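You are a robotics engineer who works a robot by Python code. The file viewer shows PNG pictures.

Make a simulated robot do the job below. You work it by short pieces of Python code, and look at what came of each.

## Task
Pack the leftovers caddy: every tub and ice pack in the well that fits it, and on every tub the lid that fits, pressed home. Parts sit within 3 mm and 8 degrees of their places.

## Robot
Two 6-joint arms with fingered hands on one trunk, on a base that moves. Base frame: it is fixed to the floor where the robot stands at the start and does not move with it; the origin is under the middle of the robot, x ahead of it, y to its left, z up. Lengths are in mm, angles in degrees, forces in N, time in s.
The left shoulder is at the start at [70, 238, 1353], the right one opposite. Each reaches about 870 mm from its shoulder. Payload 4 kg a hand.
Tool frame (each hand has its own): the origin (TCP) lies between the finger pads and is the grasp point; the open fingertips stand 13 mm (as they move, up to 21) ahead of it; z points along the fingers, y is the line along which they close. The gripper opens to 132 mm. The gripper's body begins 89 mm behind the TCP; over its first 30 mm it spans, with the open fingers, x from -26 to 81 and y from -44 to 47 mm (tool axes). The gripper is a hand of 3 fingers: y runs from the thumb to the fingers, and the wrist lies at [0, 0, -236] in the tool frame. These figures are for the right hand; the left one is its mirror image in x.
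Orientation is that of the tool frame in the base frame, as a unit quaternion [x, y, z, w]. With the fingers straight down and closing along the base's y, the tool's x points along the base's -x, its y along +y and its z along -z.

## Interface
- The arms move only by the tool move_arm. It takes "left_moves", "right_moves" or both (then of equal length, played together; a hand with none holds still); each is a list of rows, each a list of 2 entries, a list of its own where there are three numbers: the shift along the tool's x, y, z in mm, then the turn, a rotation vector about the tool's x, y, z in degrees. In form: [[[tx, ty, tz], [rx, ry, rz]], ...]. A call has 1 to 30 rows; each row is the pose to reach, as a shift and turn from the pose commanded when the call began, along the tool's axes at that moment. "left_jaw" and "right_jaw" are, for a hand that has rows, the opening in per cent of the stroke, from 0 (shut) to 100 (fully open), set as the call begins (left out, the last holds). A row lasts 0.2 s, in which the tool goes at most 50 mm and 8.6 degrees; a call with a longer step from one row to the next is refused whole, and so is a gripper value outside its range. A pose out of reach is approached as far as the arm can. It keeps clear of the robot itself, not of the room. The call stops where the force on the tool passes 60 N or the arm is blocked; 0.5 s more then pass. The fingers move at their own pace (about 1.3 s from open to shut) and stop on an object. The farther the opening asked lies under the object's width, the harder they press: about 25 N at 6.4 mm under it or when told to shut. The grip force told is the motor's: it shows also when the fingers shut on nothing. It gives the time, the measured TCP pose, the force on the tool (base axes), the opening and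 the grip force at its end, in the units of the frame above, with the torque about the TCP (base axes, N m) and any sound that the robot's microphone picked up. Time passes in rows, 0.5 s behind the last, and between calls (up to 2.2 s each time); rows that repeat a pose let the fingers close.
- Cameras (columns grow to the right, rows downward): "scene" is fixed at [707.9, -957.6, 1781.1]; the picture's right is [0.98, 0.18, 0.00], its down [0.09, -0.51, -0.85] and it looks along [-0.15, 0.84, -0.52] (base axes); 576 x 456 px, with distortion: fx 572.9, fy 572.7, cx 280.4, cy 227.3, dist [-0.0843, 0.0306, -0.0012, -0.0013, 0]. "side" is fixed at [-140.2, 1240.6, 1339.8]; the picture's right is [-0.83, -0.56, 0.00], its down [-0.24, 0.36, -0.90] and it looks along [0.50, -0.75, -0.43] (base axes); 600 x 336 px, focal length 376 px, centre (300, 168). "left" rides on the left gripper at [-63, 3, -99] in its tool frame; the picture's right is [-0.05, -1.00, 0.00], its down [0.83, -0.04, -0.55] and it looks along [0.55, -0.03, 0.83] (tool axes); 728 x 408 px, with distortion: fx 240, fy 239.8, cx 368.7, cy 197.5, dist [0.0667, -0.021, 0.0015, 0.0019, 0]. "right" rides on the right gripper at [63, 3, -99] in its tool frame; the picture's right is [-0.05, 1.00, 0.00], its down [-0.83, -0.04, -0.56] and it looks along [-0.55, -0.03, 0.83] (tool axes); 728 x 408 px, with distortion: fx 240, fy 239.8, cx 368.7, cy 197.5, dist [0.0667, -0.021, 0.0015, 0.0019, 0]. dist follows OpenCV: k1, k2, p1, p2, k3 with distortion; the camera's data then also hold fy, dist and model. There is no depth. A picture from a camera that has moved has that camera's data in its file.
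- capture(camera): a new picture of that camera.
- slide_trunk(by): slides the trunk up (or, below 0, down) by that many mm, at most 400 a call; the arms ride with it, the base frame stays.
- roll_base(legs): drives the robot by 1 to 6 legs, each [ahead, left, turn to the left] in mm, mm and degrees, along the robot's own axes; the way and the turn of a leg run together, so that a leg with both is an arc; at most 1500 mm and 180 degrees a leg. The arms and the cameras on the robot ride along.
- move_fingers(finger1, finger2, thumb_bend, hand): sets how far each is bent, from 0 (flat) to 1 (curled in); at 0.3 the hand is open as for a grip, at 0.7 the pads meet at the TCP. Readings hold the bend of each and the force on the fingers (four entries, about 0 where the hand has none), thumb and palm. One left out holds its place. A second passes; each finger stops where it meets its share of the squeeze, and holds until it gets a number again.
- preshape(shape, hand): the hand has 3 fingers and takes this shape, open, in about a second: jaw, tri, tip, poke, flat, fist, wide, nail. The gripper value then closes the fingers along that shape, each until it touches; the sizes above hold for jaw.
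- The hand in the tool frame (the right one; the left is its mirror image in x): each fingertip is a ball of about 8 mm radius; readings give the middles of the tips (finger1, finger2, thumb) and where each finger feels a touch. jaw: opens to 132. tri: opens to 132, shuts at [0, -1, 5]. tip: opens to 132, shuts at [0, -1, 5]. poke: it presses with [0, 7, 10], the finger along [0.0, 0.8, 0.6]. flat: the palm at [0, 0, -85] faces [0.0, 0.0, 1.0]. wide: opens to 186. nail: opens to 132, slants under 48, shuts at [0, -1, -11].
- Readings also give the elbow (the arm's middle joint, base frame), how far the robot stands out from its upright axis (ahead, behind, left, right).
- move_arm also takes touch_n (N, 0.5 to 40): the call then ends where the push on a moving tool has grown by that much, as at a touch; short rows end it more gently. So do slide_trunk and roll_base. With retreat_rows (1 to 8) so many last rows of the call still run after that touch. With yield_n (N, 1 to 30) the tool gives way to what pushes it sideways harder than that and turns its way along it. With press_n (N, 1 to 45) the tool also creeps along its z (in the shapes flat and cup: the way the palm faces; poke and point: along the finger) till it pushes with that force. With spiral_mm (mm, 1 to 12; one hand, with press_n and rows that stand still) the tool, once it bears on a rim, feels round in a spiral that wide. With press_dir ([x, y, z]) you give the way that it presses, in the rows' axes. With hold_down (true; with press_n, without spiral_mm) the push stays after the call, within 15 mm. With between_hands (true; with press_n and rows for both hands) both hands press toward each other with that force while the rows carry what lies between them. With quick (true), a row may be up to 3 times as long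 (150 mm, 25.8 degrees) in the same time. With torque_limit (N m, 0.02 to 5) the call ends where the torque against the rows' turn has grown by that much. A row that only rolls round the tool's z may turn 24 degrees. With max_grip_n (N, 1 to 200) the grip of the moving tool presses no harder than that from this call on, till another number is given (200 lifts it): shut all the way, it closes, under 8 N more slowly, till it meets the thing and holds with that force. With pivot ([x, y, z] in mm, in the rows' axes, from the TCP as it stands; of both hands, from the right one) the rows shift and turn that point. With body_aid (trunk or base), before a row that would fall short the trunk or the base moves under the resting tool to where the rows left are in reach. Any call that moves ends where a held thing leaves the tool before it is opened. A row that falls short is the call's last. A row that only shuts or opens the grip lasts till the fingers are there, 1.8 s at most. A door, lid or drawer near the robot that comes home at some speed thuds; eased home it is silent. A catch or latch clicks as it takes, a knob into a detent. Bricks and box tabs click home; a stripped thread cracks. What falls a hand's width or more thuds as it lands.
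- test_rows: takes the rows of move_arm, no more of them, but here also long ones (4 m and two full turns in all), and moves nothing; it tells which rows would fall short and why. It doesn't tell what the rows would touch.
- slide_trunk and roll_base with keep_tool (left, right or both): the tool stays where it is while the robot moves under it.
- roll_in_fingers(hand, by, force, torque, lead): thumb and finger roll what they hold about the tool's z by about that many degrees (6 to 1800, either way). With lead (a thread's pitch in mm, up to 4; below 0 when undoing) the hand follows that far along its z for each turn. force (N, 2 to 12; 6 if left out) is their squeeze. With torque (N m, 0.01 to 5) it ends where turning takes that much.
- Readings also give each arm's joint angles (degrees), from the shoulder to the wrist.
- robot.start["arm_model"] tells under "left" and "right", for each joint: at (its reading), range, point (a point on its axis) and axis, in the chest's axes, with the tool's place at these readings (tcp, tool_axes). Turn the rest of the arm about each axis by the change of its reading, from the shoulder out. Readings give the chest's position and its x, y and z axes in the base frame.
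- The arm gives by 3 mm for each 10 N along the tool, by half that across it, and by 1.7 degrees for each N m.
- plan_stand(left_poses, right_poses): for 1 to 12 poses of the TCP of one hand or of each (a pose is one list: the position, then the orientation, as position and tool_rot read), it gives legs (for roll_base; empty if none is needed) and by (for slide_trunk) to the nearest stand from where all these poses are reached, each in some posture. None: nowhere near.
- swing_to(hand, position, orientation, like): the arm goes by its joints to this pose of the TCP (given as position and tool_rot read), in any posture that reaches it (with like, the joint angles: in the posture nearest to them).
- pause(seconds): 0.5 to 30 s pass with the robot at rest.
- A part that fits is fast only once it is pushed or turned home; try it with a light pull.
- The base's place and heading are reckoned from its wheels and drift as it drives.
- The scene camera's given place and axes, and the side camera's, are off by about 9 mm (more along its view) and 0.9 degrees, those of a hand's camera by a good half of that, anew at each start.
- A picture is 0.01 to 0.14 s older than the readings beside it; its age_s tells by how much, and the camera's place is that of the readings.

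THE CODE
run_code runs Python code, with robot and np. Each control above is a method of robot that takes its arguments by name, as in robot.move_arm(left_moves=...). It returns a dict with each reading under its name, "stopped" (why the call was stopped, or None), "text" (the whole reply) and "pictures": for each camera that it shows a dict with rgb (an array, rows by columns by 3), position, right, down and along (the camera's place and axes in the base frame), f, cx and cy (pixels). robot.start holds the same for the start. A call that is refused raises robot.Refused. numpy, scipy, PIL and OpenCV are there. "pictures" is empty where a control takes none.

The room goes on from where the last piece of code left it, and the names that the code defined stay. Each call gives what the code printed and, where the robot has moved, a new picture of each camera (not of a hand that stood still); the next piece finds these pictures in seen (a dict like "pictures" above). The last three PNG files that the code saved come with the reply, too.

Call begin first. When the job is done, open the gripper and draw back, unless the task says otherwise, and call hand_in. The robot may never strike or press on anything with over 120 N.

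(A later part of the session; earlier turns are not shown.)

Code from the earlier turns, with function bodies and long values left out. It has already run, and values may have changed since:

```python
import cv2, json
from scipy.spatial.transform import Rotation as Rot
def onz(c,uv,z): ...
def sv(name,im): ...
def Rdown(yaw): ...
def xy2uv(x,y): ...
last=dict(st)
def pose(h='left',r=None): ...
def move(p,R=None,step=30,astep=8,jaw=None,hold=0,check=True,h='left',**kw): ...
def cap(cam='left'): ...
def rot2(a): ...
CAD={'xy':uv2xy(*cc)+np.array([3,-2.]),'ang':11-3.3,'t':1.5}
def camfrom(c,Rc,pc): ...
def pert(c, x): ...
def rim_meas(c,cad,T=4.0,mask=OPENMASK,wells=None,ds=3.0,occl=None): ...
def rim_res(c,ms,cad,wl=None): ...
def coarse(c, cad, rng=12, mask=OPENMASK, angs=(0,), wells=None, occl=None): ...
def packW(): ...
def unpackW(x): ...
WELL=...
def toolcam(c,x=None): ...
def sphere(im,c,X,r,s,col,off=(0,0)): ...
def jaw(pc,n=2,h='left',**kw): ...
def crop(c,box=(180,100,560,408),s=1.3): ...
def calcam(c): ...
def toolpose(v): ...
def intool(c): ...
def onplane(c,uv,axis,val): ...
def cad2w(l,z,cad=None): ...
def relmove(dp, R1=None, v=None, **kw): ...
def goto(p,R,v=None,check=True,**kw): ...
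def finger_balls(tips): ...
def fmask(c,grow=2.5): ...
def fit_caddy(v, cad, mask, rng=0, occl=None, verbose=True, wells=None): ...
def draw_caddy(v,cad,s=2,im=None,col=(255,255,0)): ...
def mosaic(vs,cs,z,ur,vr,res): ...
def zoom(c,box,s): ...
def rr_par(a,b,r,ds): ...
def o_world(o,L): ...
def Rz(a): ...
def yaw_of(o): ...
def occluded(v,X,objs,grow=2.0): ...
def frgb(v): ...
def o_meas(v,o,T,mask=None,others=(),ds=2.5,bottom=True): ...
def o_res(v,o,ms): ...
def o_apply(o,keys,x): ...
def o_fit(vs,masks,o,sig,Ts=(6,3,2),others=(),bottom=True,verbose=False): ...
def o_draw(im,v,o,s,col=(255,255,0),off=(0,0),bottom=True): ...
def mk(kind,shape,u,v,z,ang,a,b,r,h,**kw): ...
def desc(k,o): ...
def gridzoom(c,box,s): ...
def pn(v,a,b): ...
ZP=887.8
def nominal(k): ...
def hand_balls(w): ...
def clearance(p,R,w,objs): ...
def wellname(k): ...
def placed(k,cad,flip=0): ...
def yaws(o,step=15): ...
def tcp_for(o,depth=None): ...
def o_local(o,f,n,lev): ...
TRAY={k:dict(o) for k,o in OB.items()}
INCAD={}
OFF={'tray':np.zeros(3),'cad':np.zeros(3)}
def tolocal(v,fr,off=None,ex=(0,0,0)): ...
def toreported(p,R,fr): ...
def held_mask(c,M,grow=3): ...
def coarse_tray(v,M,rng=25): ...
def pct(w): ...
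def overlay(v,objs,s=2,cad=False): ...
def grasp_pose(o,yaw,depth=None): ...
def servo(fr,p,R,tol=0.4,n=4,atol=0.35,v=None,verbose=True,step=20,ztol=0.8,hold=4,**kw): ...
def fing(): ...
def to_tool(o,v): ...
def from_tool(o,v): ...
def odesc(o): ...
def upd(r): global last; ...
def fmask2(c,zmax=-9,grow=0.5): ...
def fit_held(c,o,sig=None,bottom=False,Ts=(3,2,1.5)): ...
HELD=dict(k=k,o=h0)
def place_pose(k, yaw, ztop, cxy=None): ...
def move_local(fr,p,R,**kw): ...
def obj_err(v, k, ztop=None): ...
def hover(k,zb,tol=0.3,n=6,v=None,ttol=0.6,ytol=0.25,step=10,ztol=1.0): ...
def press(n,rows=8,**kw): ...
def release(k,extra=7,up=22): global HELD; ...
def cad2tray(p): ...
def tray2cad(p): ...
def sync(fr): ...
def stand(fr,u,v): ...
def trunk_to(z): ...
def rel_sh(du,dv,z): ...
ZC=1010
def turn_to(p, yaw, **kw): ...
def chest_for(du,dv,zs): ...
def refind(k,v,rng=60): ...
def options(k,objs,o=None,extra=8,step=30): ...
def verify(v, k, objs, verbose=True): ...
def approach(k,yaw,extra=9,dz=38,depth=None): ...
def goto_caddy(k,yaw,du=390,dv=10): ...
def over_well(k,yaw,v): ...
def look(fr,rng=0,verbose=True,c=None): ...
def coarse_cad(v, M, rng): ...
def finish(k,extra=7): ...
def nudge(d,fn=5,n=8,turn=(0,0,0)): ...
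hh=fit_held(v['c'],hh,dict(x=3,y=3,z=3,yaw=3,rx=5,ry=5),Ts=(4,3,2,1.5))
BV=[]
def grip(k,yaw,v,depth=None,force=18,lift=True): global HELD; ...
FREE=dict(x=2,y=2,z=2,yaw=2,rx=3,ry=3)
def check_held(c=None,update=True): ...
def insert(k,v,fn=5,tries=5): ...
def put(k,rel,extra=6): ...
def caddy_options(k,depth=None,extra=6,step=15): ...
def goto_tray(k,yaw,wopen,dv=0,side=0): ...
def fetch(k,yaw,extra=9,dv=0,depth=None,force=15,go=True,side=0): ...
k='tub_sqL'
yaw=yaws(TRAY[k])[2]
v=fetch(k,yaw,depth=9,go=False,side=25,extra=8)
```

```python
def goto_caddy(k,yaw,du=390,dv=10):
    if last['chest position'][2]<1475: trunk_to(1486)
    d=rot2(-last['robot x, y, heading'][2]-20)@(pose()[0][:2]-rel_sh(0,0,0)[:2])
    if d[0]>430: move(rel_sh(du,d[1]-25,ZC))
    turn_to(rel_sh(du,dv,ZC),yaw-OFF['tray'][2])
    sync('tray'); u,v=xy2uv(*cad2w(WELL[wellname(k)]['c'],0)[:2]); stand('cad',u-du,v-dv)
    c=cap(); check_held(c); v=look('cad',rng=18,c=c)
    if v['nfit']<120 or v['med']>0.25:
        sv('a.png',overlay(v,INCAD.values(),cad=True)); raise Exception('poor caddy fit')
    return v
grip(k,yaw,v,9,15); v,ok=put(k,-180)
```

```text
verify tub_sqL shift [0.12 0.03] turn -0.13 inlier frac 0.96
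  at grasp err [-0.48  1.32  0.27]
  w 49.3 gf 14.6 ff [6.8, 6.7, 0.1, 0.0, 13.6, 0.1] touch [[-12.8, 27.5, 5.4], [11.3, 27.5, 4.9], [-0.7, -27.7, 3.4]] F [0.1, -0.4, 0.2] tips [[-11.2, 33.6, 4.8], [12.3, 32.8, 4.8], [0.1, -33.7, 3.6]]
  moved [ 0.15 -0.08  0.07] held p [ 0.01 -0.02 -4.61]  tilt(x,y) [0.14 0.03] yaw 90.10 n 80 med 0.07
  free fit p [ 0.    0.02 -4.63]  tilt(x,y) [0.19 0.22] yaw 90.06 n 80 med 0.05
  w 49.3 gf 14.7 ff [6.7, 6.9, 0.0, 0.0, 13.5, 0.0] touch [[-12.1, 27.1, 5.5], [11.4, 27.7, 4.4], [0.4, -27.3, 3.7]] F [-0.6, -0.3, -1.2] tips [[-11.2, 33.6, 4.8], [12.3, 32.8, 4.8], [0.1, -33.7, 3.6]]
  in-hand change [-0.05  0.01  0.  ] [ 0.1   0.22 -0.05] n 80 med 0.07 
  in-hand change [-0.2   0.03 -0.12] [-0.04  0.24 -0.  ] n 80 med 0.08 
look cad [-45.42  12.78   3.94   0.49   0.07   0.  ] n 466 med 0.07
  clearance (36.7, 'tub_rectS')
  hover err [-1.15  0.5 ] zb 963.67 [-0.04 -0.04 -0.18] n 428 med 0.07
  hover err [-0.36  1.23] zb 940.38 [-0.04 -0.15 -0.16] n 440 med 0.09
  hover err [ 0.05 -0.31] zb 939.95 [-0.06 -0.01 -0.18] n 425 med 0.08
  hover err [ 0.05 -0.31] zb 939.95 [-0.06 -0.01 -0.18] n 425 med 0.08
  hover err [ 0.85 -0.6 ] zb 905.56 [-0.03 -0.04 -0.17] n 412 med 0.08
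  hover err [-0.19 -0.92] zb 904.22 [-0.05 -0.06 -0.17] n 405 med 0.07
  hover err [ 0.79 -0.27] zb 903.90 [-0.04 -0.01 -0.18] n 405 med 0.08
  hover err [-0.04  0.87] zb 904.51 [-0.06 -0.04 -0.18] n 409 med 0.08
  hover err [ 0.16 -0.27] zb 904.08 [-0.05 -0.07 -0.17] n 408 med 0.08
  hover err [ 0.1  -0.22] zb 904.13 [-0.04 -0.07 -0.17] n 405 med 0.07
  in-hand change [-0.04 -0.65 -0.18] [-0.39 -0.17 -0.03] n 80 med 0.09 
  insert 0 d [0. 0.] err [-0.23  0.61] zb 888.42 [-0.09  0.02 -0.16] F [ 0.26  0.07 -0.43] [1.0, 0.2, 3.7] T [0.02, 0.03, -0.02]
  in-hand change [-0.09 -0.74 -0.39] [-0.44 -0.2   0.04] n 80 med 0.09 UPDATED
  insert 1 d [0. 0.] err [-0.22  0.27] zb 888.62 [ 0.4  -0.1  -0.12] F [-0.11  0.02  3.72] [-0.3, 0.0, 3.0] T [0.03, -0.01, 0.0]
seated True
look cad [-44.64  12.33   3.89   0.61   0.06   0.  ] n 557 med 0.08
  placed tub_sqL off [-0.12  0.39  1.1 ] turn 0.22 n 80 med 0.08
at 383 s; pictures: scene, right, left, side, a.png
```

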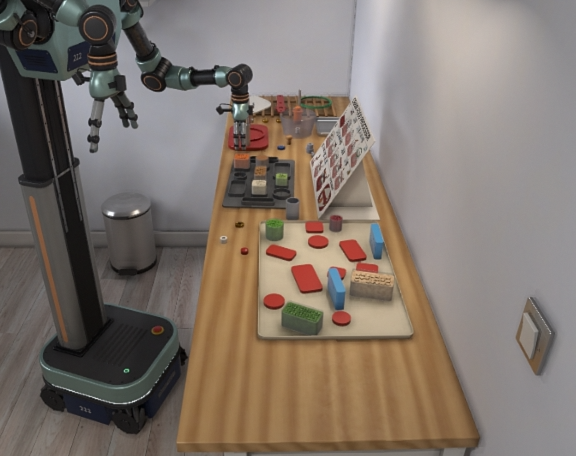

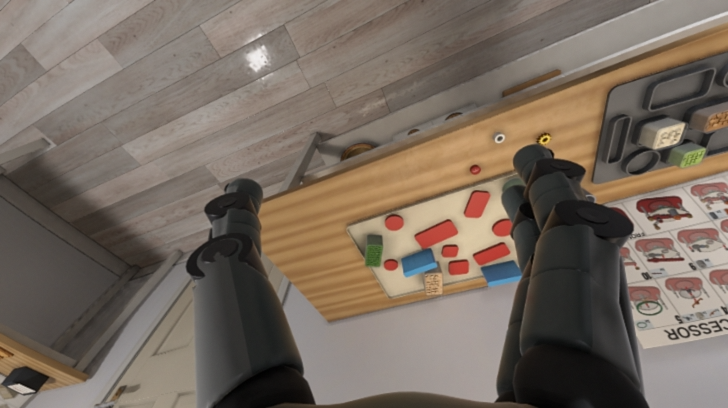

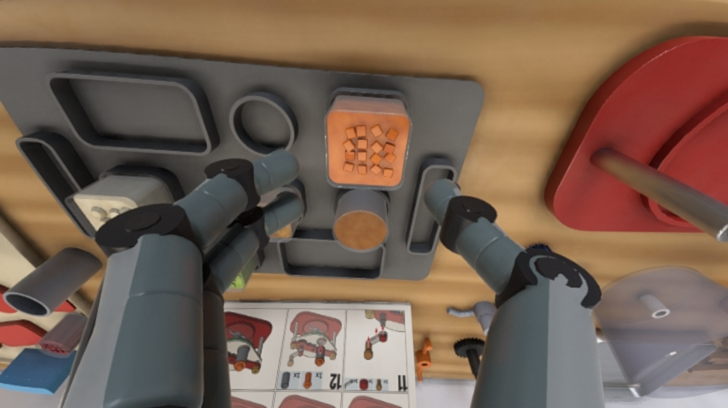

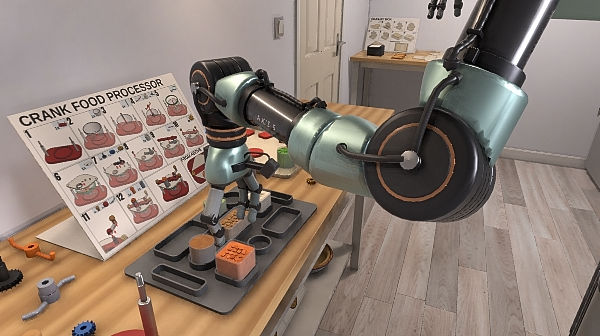

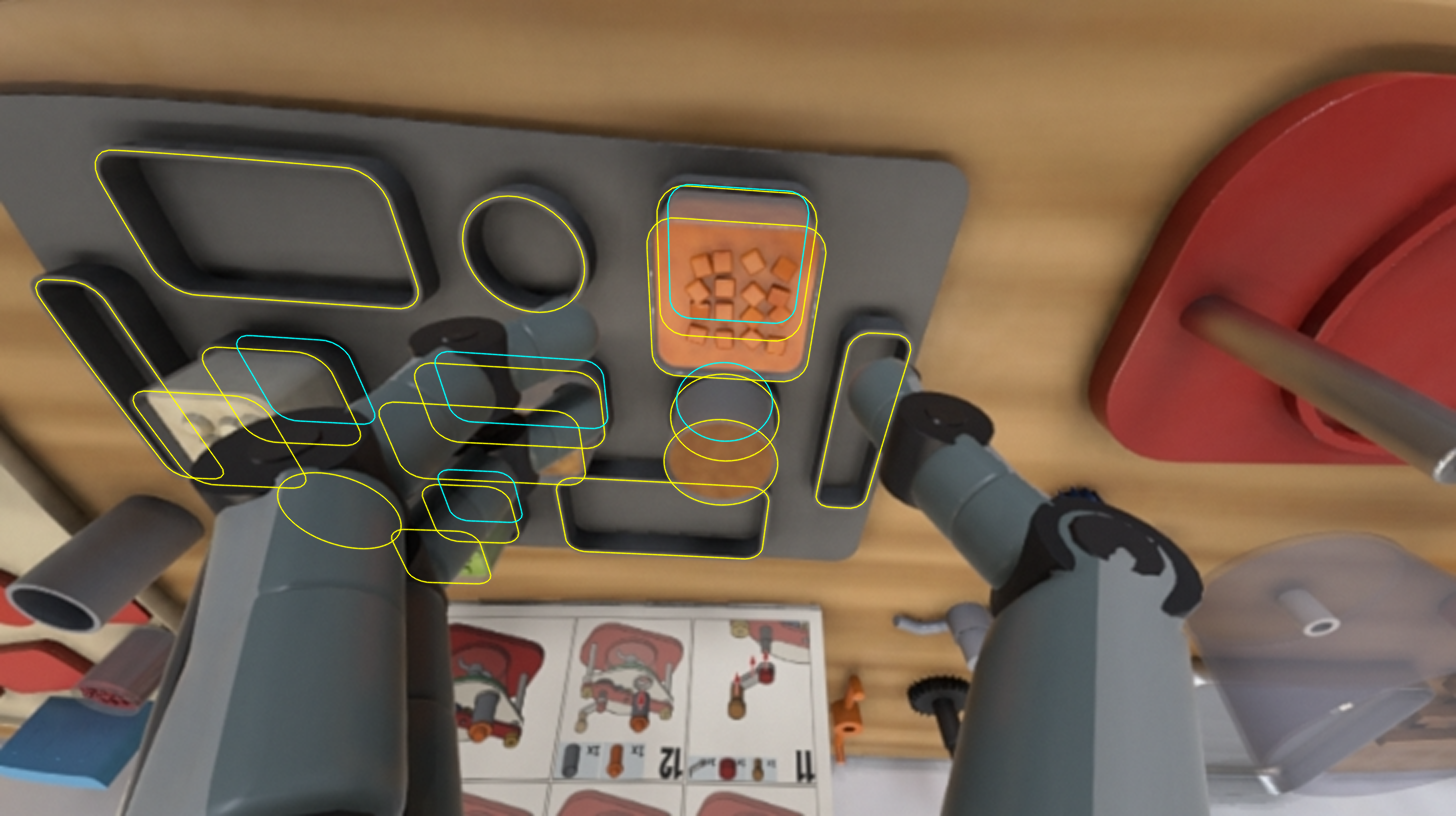

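```python
pb=onz(v,[(600,157)],897)[0]; print('post',xy2uv(*pb[:2]))
k='tub_rndS'; print(caddy_options(k,9,step=30))
yaw=-79
v=fetch(k,yaw,depth=9,side=25); v,ok=put(k,-135)
```

```text
post [420.65 981.75]
[(-270, 5.0, 'tub_rectS'), (-240, 10.3, 'tub_rectS'), (-210, 8.2, 'tub_sqL'), (-180, 3.3, 'tub_sqL'), (-150, 7.9, 'tub_sqL'), (-120, 4.1, 'tub_rectS'), (-90, 4.8, 'tub_rectS'), (-60, 4.1, 'tub_rectS'), (-30, 2.9, 'tub_sqL'), (0, 3.3, 'tub_sqL'), (30, 2.8, 'tub_sqL'), (60, 9.5, 'tub_rectS')]
clear (15.2, 'lid_sqM')
look tray [-11.06  34.45   4.05   1.08   0.14  -0.04] n 368 med 0.07
  du,dv [462.6   20.21]
  servo err [ -2.81   4.9  -35.82] [-0.21 -0.01  0.  ] n 287 med 0.09
  servo err [ 0.54 -1.34 -1.49] [-0.26 -0.02 -0.04] n 217 med 0.10
  servo err [-0.2   0.48 -0.92] [ 0.21  0.01 -0.02] n 227 med 0.09
  verify tub_rndS shift [ 0.01 -0.02] turn 0.00 inlier frac 0.96
  verify tub_rndS shift [0.12 0.31] turn 0.00 inlier frac 0.87
  at grasp err [ 1.37 -0.69 -0.9 ]
  w 33.5 gf 13.9 ff [6.8, 5.6, 0.1, 0.0, 12.6, 0.1] touch [[-8.6, 18.8, 4.8], [8.8, 18.1, 5.2], [0.2, -19.3, 4.1]] F [-1.5, 0.8, -0.3] tips [[-11.8, 23.4, 4.4], [11.9, 22.4, 4.8], [0.4, -25.4, 4.3]]
  moved [-0.87  0.15  1.03] held p [ 0.19  0.4  -5.69]  tilt(x,y) [-0.48 -0.19] yaw 90.10 n 52 med 0.08
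  free fit p [ 0.17  0.44 -5.7 ]  tilt(x,y) [-0.54  0.15] yaw 90.10 n 52 med 0.06
  w 33.5 gf 13.5 ff [6.9, 5.7, 0.0, 0.0, 12.6, 0.1] touch [[-9.2, 18.3, 5.0], [9.3, 17.9, 5.4], [0.3, -18.9, 3.5]] F [0.3, 0.0, -0.5] tips [[-11.8, 23.4, 4.4], [11.9, 22.4, 4.8], [0.4, -25.4, 4.3]]
  in-hand change [-0.01  0.04 -0.04] [-0.21 -0.21 -0.  ] n 52 med 0.09 
  in-hand change [-0.34  0.01 -0.47] [-0.02 -0.49 -0.  ] n 42 med 0.10 
look cad [-49.26  17.68   4.64  -0.02  -0.     0.01] n 535 med 0.09
  clearance (5.8, 'tub_rectS')
  hover err [-1.66  0.85] zb 975.22 [-0.3   0.25  0.  ] n 524 med 0.08
  hover err [1.13 1.27] zb 946.30 [-0.32  0.16  0.  ] n 484 med 0.06
  hover err [-0.58 -0.71] zb 946.27 [-0.31  0.18  0.  ] n 490 med 0.07
  hover err [-0.58 -0.71] zb 946.27 [-0.31  0.18  0.  ] n 490 med 0.07
  hover err [-0.49 -1.08] zb 903.52 [-0.31  0.18  0.  ] n 355 med 0.08
  hover err [-0.53 -0.57] zb 903.54 [-0.31  0.19  0.  ] n 357 med 0.08
  hover err [0.42 0.13] zb 903.45 [-0.33  0.21  0.  ] n 351 med 0.08
  hover err [0.42 0.07] zb 903.46 [-0.34  0.21  0.  ] n 354 med 0.07
  hover err [0.39 0.6 ] zb 903.48 [-0.33  0.21  0.  ] n 355 med 0.07
  hover err [0.6  0.04] zb 903.42 [-0.34  0.21  0.  ] n 350 med 0.08
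  in-hand change [-0.27 -0.29 -0.74] [-0.3 -0.9  0. ] n 52 med 0.08 UPDATED
  insert 0 d [0. 0.] err [0.54 0.5 ] zb 888.76 [ 0.59 -0.09  0.  ] F [ 0.3  -0.03  0.42] [0.0, 0.6, 4.6] T [-0.03, -0.01, -0.02]
  in-hand change [-0.3  -0.38 -0.92] [-0.47 -0.75  0.  ] n 52 med 0.07 UPDATED
  insert 1 d [0. 0.] err [0.45 0.58] zb 888.73 [ 0.64 -0.06  0.  ] F [0.28 0.1  4.25] [0.2, 0.2, 3.7] T [-0.03, -0.02, 0.02]
seated True
look cad [-49.45  17.3    4.66   1.32   0.02  -0.  ] n 458 med 0.07
  placed tub_rndS off [-0.65  0.21  0.79] turn 0.00 n 50 med 0.15
at 430 s; pictures: scene, right, left, side, a.png
```

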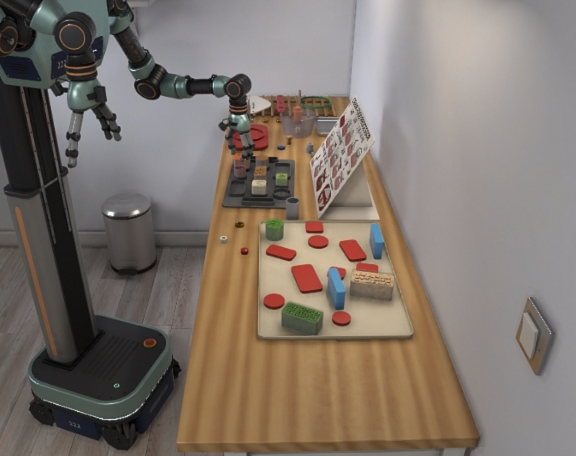

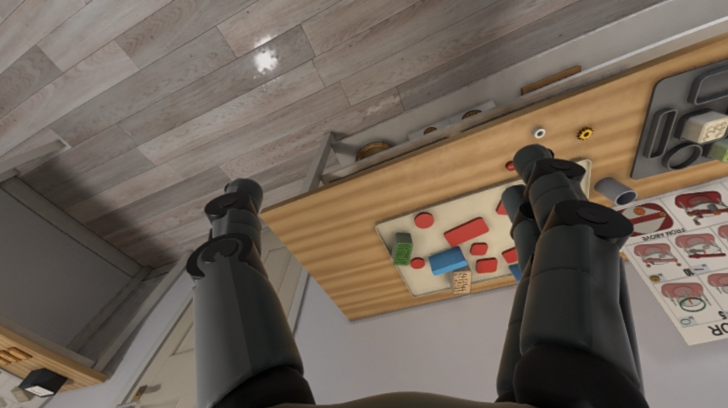

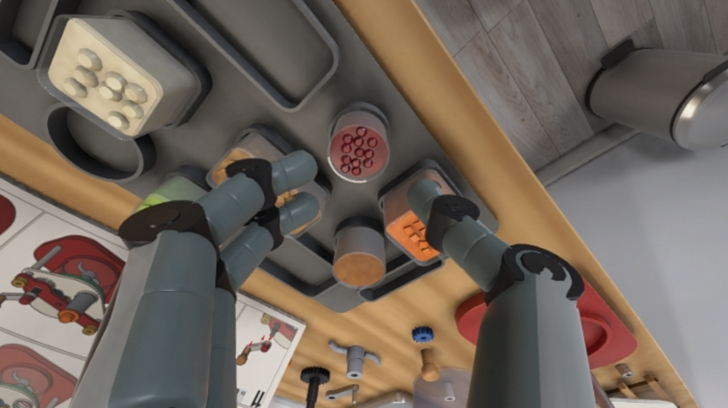

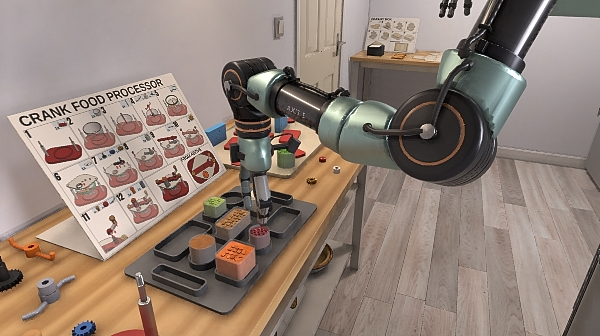

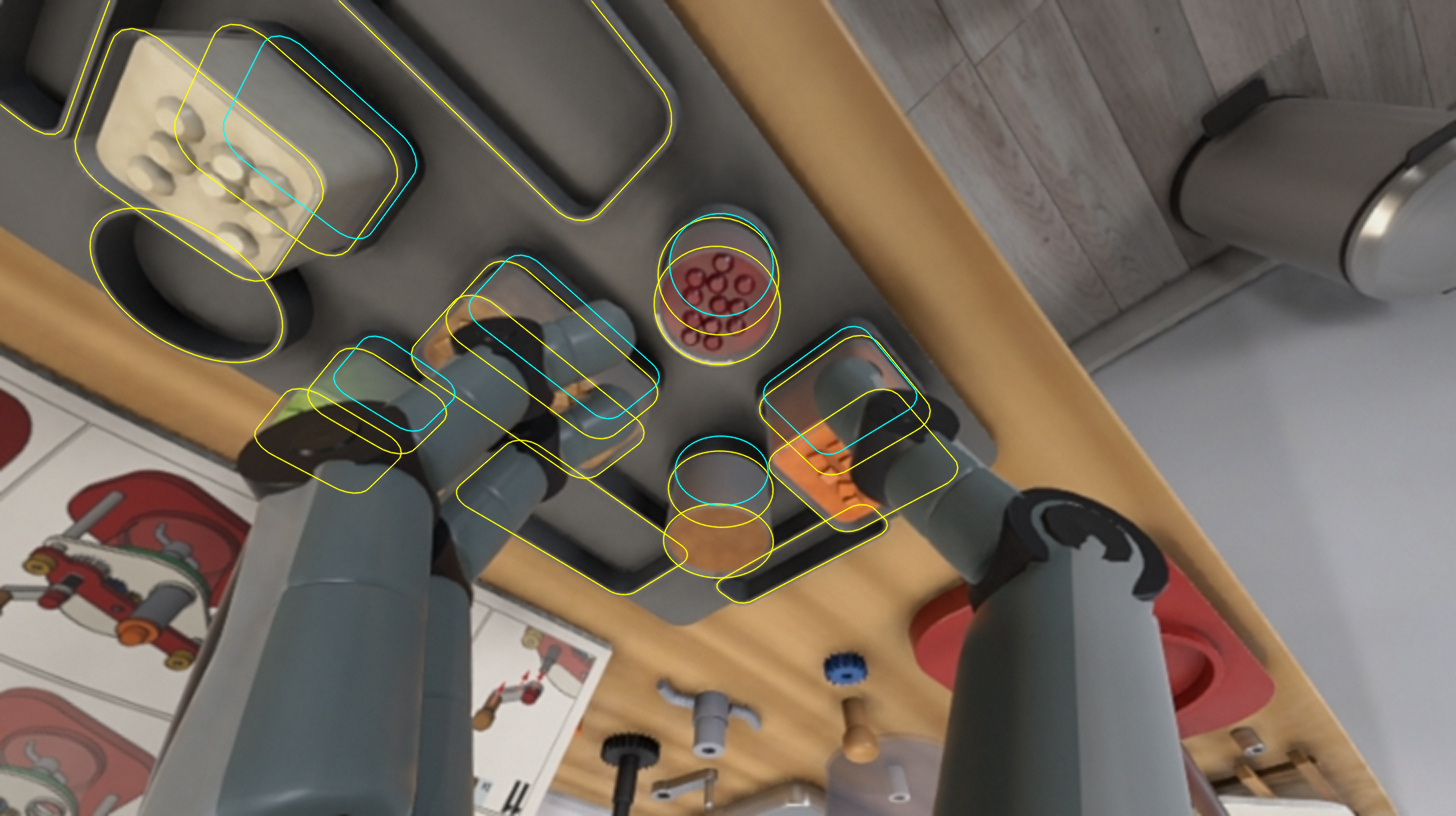

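```python
def over_well(k,yaw,v):
    h=HELD['o']; ph,Rh=place_pose(k,yaw,901.7+2.5+h['h'])
    pe,_=place_pose(k,yaw,ZP+h['h']); print('  clearance',clearance(pe,Rh,HELD['w']+6,INCAD))
    zs=max([oo['p'][2] for oo in INCAD.values()]+[905])+8
    goto(np.r_[ph[:2],toolpose(v)[0][2]],Rh,v,check=False,hold=2)
    v=hover(k,zs,tol=1.0,n=2,ztol=3)
    return hover(k,904.2,v=v,step=6,tol=0.42,n=8)
def turn_to(p,yaw,**kw):
    # yaw in the reported frame; the way round is chosen from joint 7's reading
    p0,R0=pose(); y0=np.degrees(np.arctan2(-R0[1,0],-R0[0,0]))
    ye=last['left_joint angles'][6]-111+last['robot x, y, heading'][2]+20
    y0=y0+360*np.round((ye-y0)/360)
    n=int(np.ceil(abs(yaw-y0)/150)) or 1
    for i in range(1,n+1):
        r=move(p0+(np.array(p)-p0)*i/n,Rdown(y0+(yaw-y0)*i/n),**kw)
        if r['stopped']: raise Exception('stopped')
k='tub_rectM'; print(options(k,TRAY),caddy_options(k,9))
yaw=yaws(TRAY[k])[0]; print(yaw)
v=fetch(k,yaw,depth=9); v,ok=put(k,-270)
```

```text
[(np.float64(-195.9), 53.1, 'lid_rndS'), (np.float64(-15.9), 43.9, 'lid_rndS')] [(-270, 4.8, 'tub_sqM'), (-90, 0.6, 'tub_sqM')]
-195.8784794414829
clear (53.4, 'lid_rndS')
look tray [-21.71  50.97   5.16   0.9   -0.26  -0.11] n 677 med 0.08
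  du,dv [425.75   1.62]
  servo err [ -0.08  -0.42 -35.5 ] [ 0.38  0.04 -0.01] n 651 med 0.08
  servo err [-0.53  1.25  0.19] [ 0.17 -0.09  0.03] n 500 med 0.12
  servo err [ 0.44  0.48 -0.15] [ 0.11 -0.05  0.  ] n 511 med 0.11
  verify tub_rectM shift [-0.09 -0.17] turn -0.09 inlier frac 0.99
  verify tub_rectM shift [ 0.02 -0.11] turn 0.06 inlier frac 0.96
  at grasp err [-0.52 -0.17 -0.39]
  w 43.0 gf 15.1 ff [7.3, 6.0, 0.0, 0.0, 13.3, 0.0] touch [[-11.5, 24.3, 5.3], [11.8, 24.0, 5.0], [-0.3, -22.4, 3.8]] F [0.3, 1.0, -0.5] tips [[-11.5, 30.0, 4.9], [11.8, 29.3, 6.0], [0.3, -29.3, 4.0]]
  moved [ 0.02 -0.41  0.28] held p [-0.4   0.51 -4.19]  tilt(x,y) [-0.24 -0.46] yaw 0.04 n 104 med 0.12
  free fit p [-0.39  0.47 -4.13]  tilt(x,y) [-0.34 -0.75] yaw 0.02 n 104 med 0.10
  w 43.1 gf 14.4 ff [7.3, 6.1, 0.0, 0.0, 13.4, 0.1] touch [[-12.0, 22.9, 4.9], [11.8, 23.6, 5.1], [0.3, -23.3, 3.7]] F [-0.6, 0.2, -1.5] tips [[-11.5, 30.0, 4.9], [11.8, 29.3, 6.0], [0.3, -29.3, 4.0]]
  in-hand change [-0.    0.06  0.12] [0.2  0.38 0.01] n 104 med 0.10 
  in-hand change [0.02 0.09 0.04] [0.26 0.19 0.04] n 104 med 0.09 
look cad [-66.71  26.95   5.95   0.87  -0.    -0.01] n 337 med 0.07
  clearance (4.3, 'tub_sqM')
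  hover err [-1.5   1.15] zb 968.00 [-0.27  0.12  0.14] n 327 med 0.09
  hover err [-0.13 -0.06] zb 945.59 [-0.07  0.08  0.16] n 289 med 0.09
  hover err [-0.13 -0.06] zb 945.59 [-0.07  0.08  0.16] n 289 med 0.09
  hover err [0.14 0.29] zb 905.42 [-0.14  0.02  0.05] n 206 med 0.10
  hover err [0.11 0.66] zb 903.78 [-0.31  0.15  0.04] n 201 med 0.12
  hover err [0.11 0.65] zb 903.76 [-0.31  0.13  0.02] n 197 med 0.11
  hover err [ 1.22 -0.45] zb 903.96 [-0.27  0.13  0.04] n 198 med 0.10
  hover err [-0.3  -1.14] zb 903.54 [-0.13  0.05  0.05] n 205 med 0.10
  hover err [-0.5   0.16] zb 904.12 [-0.12  0.06  0.06] n 207 med 0.09
  hover err [ 0.55 -0.22] zb 903.71 [-0.18  0.08  0.01] n 193 med 0.10
  hover err [0.46 0.52] zb 903.96 [-0.18  0.04  0.02] n 199 med 0.10
  in-hand change [-0.07 -0.02 -0.29] [0.04 0.27 0.04] n 104 med 0.10 
  insert 0 d [0. 0.] err [0.2  0.56] zb 887.34 [-0.19  0.13  0.03] F [ 0.15  0.27 -1.09] [0.6, 0.5, 3.0] T [0.01, 0.06, -0.03]
  in-hand change [-0.19  0.01 -0.48] [-0.07  0.29  0.05] n 104 med 0.08 
  insert 1 d [0. 0.] err [0.01 0.72] zb 887.20 [-0.22  0.1   0.04] F [-0.75  0.61  3.48] [-1.2, 1.5, 4.6] T [0.02, 0.05, 0.01]
seated True
look cad [-67.3   28.15   5.97   1.14  -0.02  -0.01] n 357 med 0.11
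  placed tub_rectM off [-0.09 -0.28 -0.14] turn -0.10 n 104 med 0.10
at 478 s; pictures: scene, right, left, side, a.png
```

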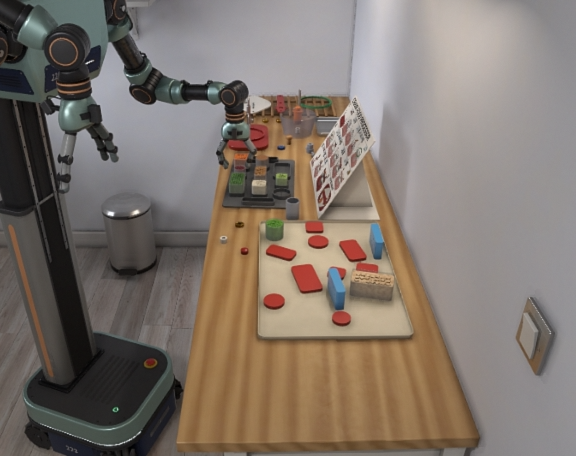

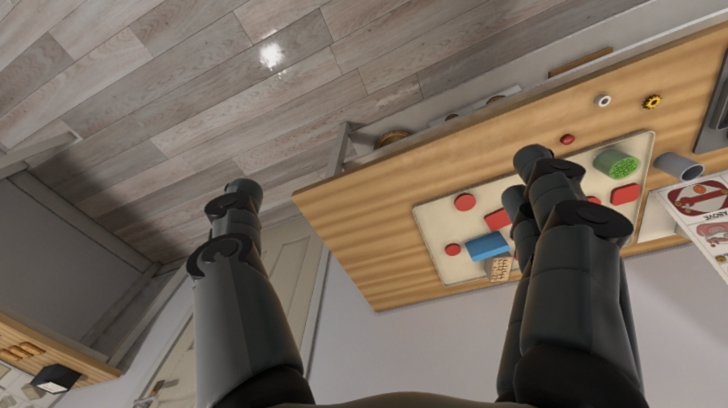

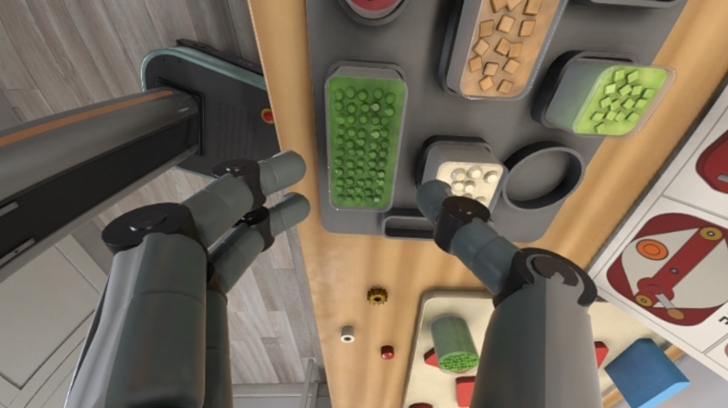

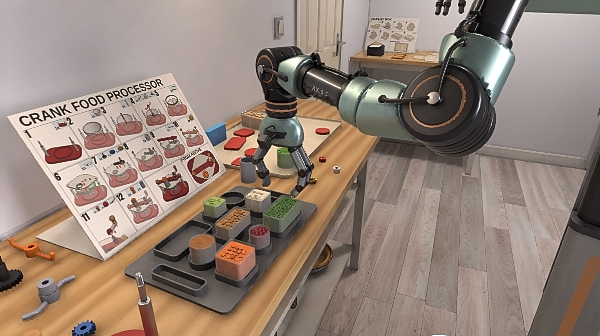

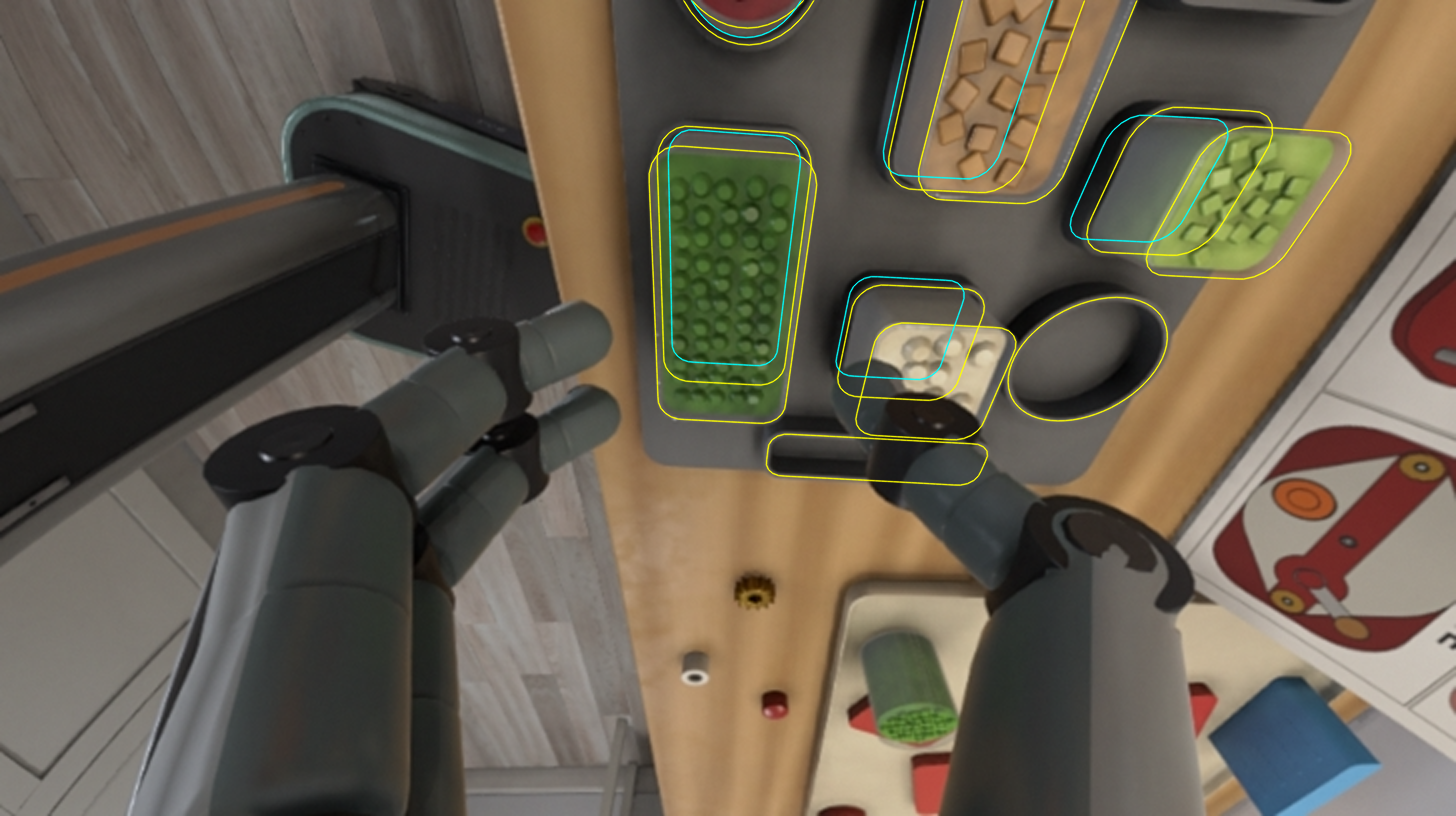

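```python
k='tub_rndL'; print(caddy_options(k,9,step=15))
v=fetch(k,-124,depth=9); v,ok=put(k,-135)
```

```text
[(-270, 1.7, 'tub_sqM'), (-255, 0.2, 'tub_sqM'), (-240, 1.3, 'tub_sqM'), (-225, 7.0, 'tub_sqM'), (-210, 5.5, 'tub_sqS'), (-195, -1.0, 'tub_sqS'), (-180, -2.3, 'tub_sqS'), (-165, -1.0, 'tub_sqS'), (-150, 3.8, 'tub_sqS'), (-135, 12.7, 'tub_sqS'), (-120, 5.8, 'tub_sqM'), (-105, 1.9, 'tub_sqM'), (-90, 0.6, 'tub_sqM'), (-75, 2.0, 'tub_sqM'), (-60, 7.8, 'tub_sqM'), (-45, 4.8, 'tub_sqS'), (-30, -0.8, 'tub_sqS'), (-15, -1.6, 'tub_sqS'), (0, 0.0, 'tub_sqS'), (15, -1.6, 'tub_sqS'), (30, -0.7, 'tub_sqS'), (45, 3.3, 'tub_sqS'), (60, 1.2, 'tub_sqM'), (75, 0.2, 'tub_sqM')]
clear (33.2, 'lid_rectS')
look tray [-17.41  56.61   5.89  -0.79  -0.03   0.03] n 487 med 0.08
  du,dv [366.66   0.86]
  servo err [ -0.35  -0.35 -30.74] [ 0.21 -0.16  0.1 ] n 474 med 0.10
  servo err [-0.21 -0.13  1.59] [0.08 0.31 0.1 ] n 400 med 0.10
  verify tub_rndL shift [-0.1  -0.07] turn 0.00 inlier frac 0.97
  verify tub_rndL shift [0.05 0.14] turn 0.00 inlier frac 0.97
  at grasp err [-0.89  0.07 -1.89]
  w 47.3 gf 15.0 ff [6.8, 6.8, 0.0, 0.0, 13.7, 0.0] touch [[-10.1, 26.1, 4.4], [10.2, 27.2, 4.5], [0.0, -26.2, 4.4]] F [0.1, 0.1, 0.0] tips [[-11.9, 32.1, 4.7], [12.5, 30.3, 4.9], [0.1, -32.0, 3.9]]
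  moved [-0.25  0.44 -0.13] held p [ 0.03  1.05 -4.43]  tilt(x,y) [0.15 0.22] yaw 44.92 n 68 med 0.10
  free fit p [-0.03  1.03 -4.58]  tilt(x,y) [0.44 0.18] yaw 44.92 n 68 med 0.09
  w 47.3 gf 15.0 ff [6.8, 6.9, 0.0, 0.0, 13.5, 0.0] touch [[-9.8, 27.0, 5.4], [9.6, 26.4, 5.0], [0.2, -26.2, 4.6]] F [-1.1, 0.7, -0.8] tips [[-11.9, 32.1, 4.7], [12.5, 30.3, 4.9], [0.1, -32.0, 3.9]]
  in-hand change [ 0.    0.06 -0.03] [ 0.16  0.32 -0.  ] n 68 med 0.09 
  in-hand change [-0.05  0.02 -0.  ] [0.15 0.15 0.  ] n 68 med 0.09 
look cad [-73.28  27.9    6.43  -0.03   0.01  -0.12] n 559 med 0.12
  clearance (12.6, 'tub_sqS')
  hover err [0.57 2.1 ] zb 963.81 [-0.22 -0.24  0.  ] n 540 med 0.13
  hover err [-1.1  -0.45] zb 944.66 [-0.23 -0.05  0.  ] n 504 med 0.12
  hover err [-0.24  0.11] zb 945.53 [-0.21 -0.06  0.  ] n 495 med 0.12
  hover err [-0.24  0.11] zb 945.53 [-0.21 -0.06  0.  ] n 495 med 0.12
  hover err [-0.55  0.64] zb 905.92 [-0.12 -0.23  0.  ] n 397 med 0.11
  hover err [0.55 0.28] zb 903.74 [-0.12 -0.2   0.  ] n 390 med 0.12
  hover err [-0.49  0.59] zb 903.52 [-0.12 -0.24  0.  ] n 371 med 0.12
  hover err [-0.14 -1.  ] zb 903.38 [-0.12 -0.22  0.  ] n 390 med 0.11
  hover err [-0.18 -0.95] zb 903.39 [-0.11 -0.22  0.  ] n 386 med 0.11
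  hover err [-0.23 -0.2 ] zb 902.98 [-0.11 -0.23  0.  ] n 378 med 0.12
  hover err [-0.29  0.3 ] zb 903.81 [-0.08 -0.27  0.  ] n 376 med 0.11
  in-hand change [ 0.06  0.13 -0.32] [0.1 0.1 0. ] n 68 med 0.10 
  insert 0 d [0. 0.] err [-0.47  0.26] zb 888.07 [-0.19 -0.04  0.  ] F [-0.1   0.34 -0.42] [0.3, 2.2, 2.9] T [-0.06, -0.07, 0.0]
  in-hand change [ 0.04  0.1  -0.34] [0.05 0.08 0.  ] n 67 med 0.09 
  insert 1 d [0. 0.] err [-0.65  0.13] zb 887.86 [-0.08  0.01  0.  ] F [-1.16  0.8   3.85] [-1.0, 1.3, 4.1] T [-0.04, -0.08, -0.02]
seated True
look cad [-73.7   28.11   6.42  -0.33   0.02  -0.08] n 508 med 0.11
  placed tub_rndL off [ 0.17 -0.32  0.59] turn 0.00 n 65 med 0.13
at 522 s; pictures: scene, right, left, side, a.png
```

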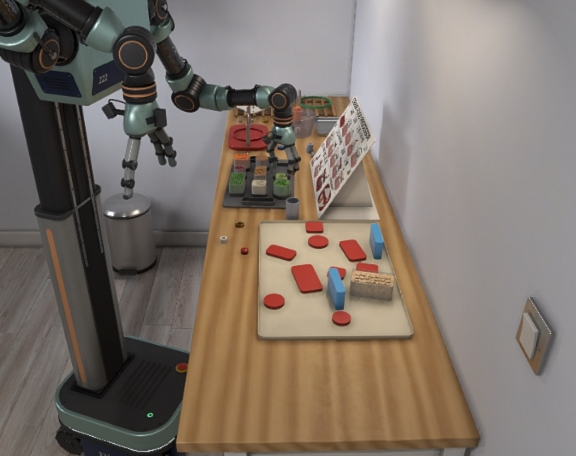

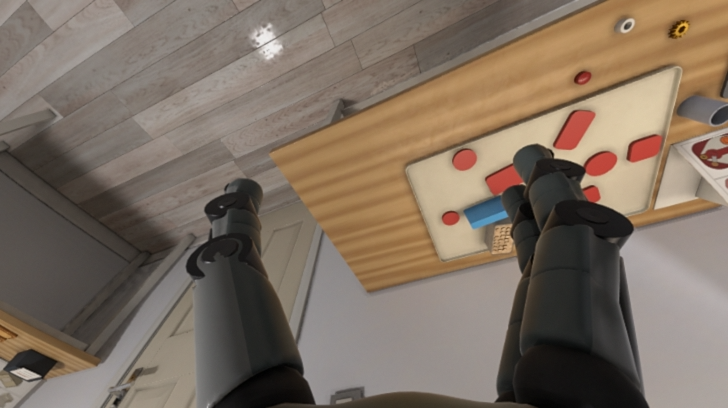

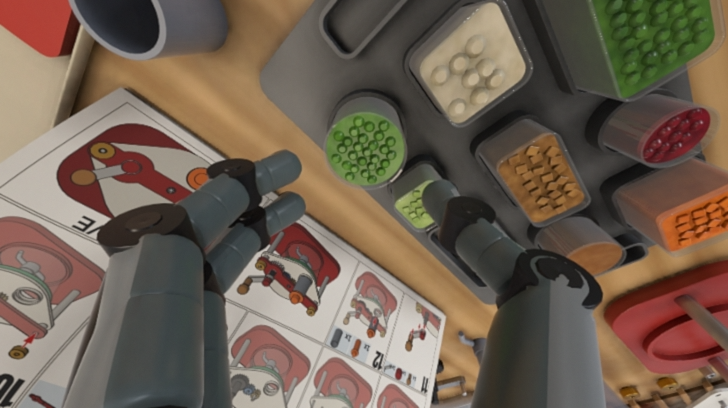

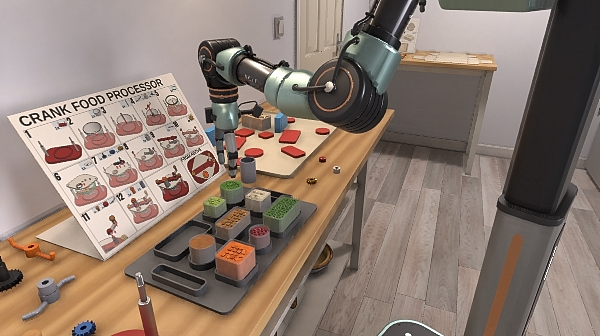

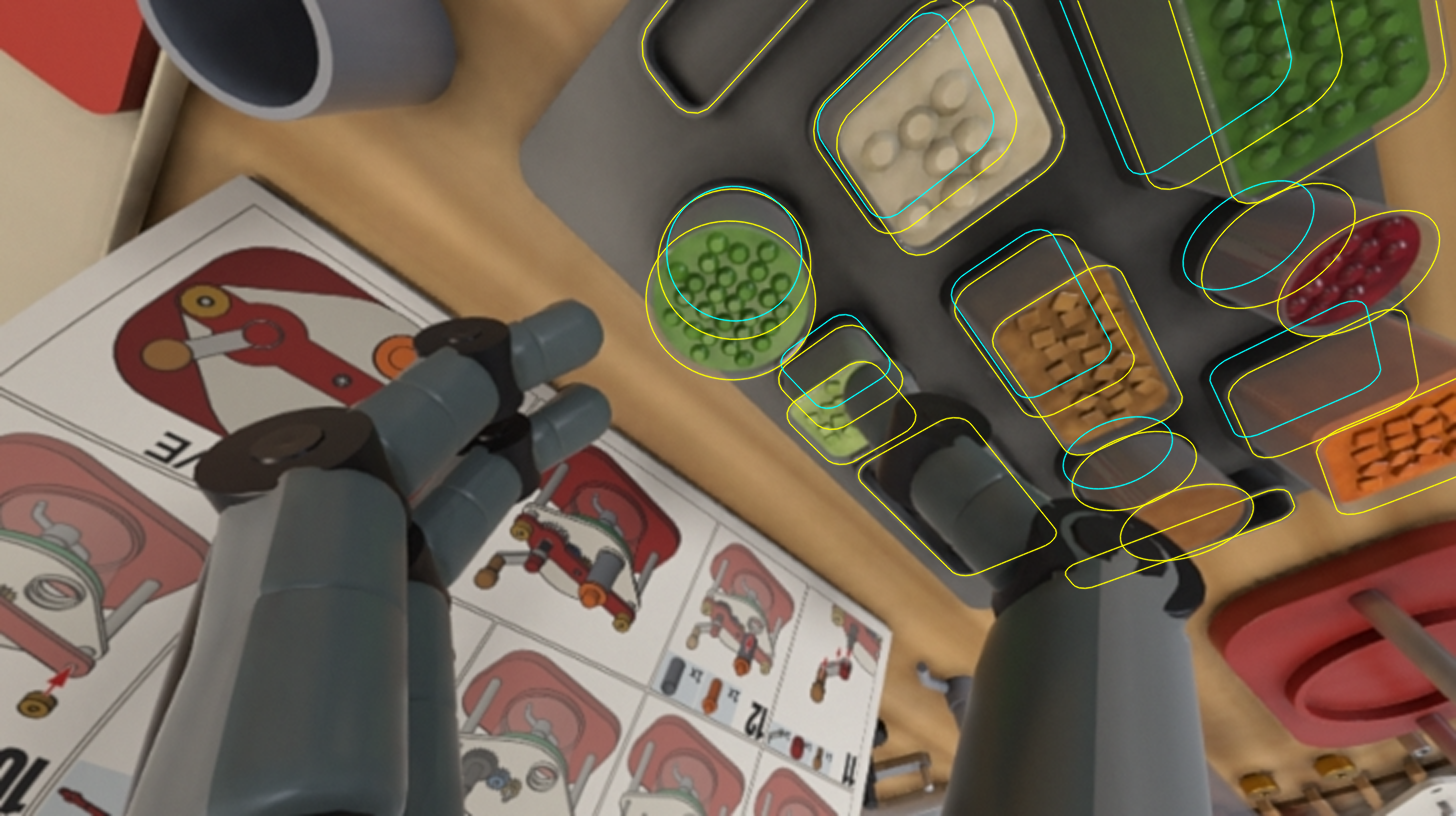

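```python
k='tub_rectL'; print(options(k,TRAY),caddy_options(k,9))
yaw=yaws(TRAY[k])[0]
v=fetch(k,yaw,depth=9,go=False)
o=TRAY[k]; M=fmask2(v['c'],10,1); ims=[]; VAR=[]
box=(290,30,450,250)
for lum in (0.3,0):
    o2=o_fit([v],[M],dict(o,lum=lum),dict(x=3,y=3,yaw=3,fd=1),(4,2,1.5),bottom=False); ms=o2.pop('ms')[0][1]; VAR.append(o2)
    print(lum,o['R'].T@(o2['p']-o['p']),'fd',round(o2['fd'],2),o2['n'],round(o2['med'],2))
    im=zoom(v,box,3).copy(); o_draw(im,v,o2,3,off=box[:2])
    for e in ms['e']: cv2.circle(im,tuple(np.round((e-box[:2]+.5)*3-.5).astype(int)),1,(255,0,0),-1)
    ims.append(im)
sv('a.png',np.hstack([zoom(v,box,3)]+ims))
```

```text
[(np.float64(-182.4), 25.6, 'lid_sqL'), (np.float64(-2.4), 26.0, 'lid_sqL')] [(-270, 2.0, 'tub_rndM'), (-90, 9.7, 'tub_rndM')]
clear (26.3, 'lid_sqL')
look tray [-22.4   66.75   6.63   1.58  -0.13  -0.09] n 747 med 0.06
  du,dv [515.6  -12.42]
  trunk 1486 13.486
  servo err [ -1.26   1.82 -29.1 ] [ 0.    0.24 -0.11] n 522 med 0.08
  servo err [1.04 0.28 0.09] [-0.01  0.07 -0.13] n 493 med 0.08
  servo err [-0.2  -0.93 -0.62] [-0.01  0.07 -0.13] n 487 med 0.08
  verify tub_rectL shift [-0.02 -0.02] turn -0.14 inlier frac 0.85
0.3 [ 0.03 -0.    0.  ] fd 4.45 113 0.11
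0 [-0.31  0.01  0.  ] fd 4.32 122 0.09
at 532 s; pictures: scene, right, left, side, a.png
```

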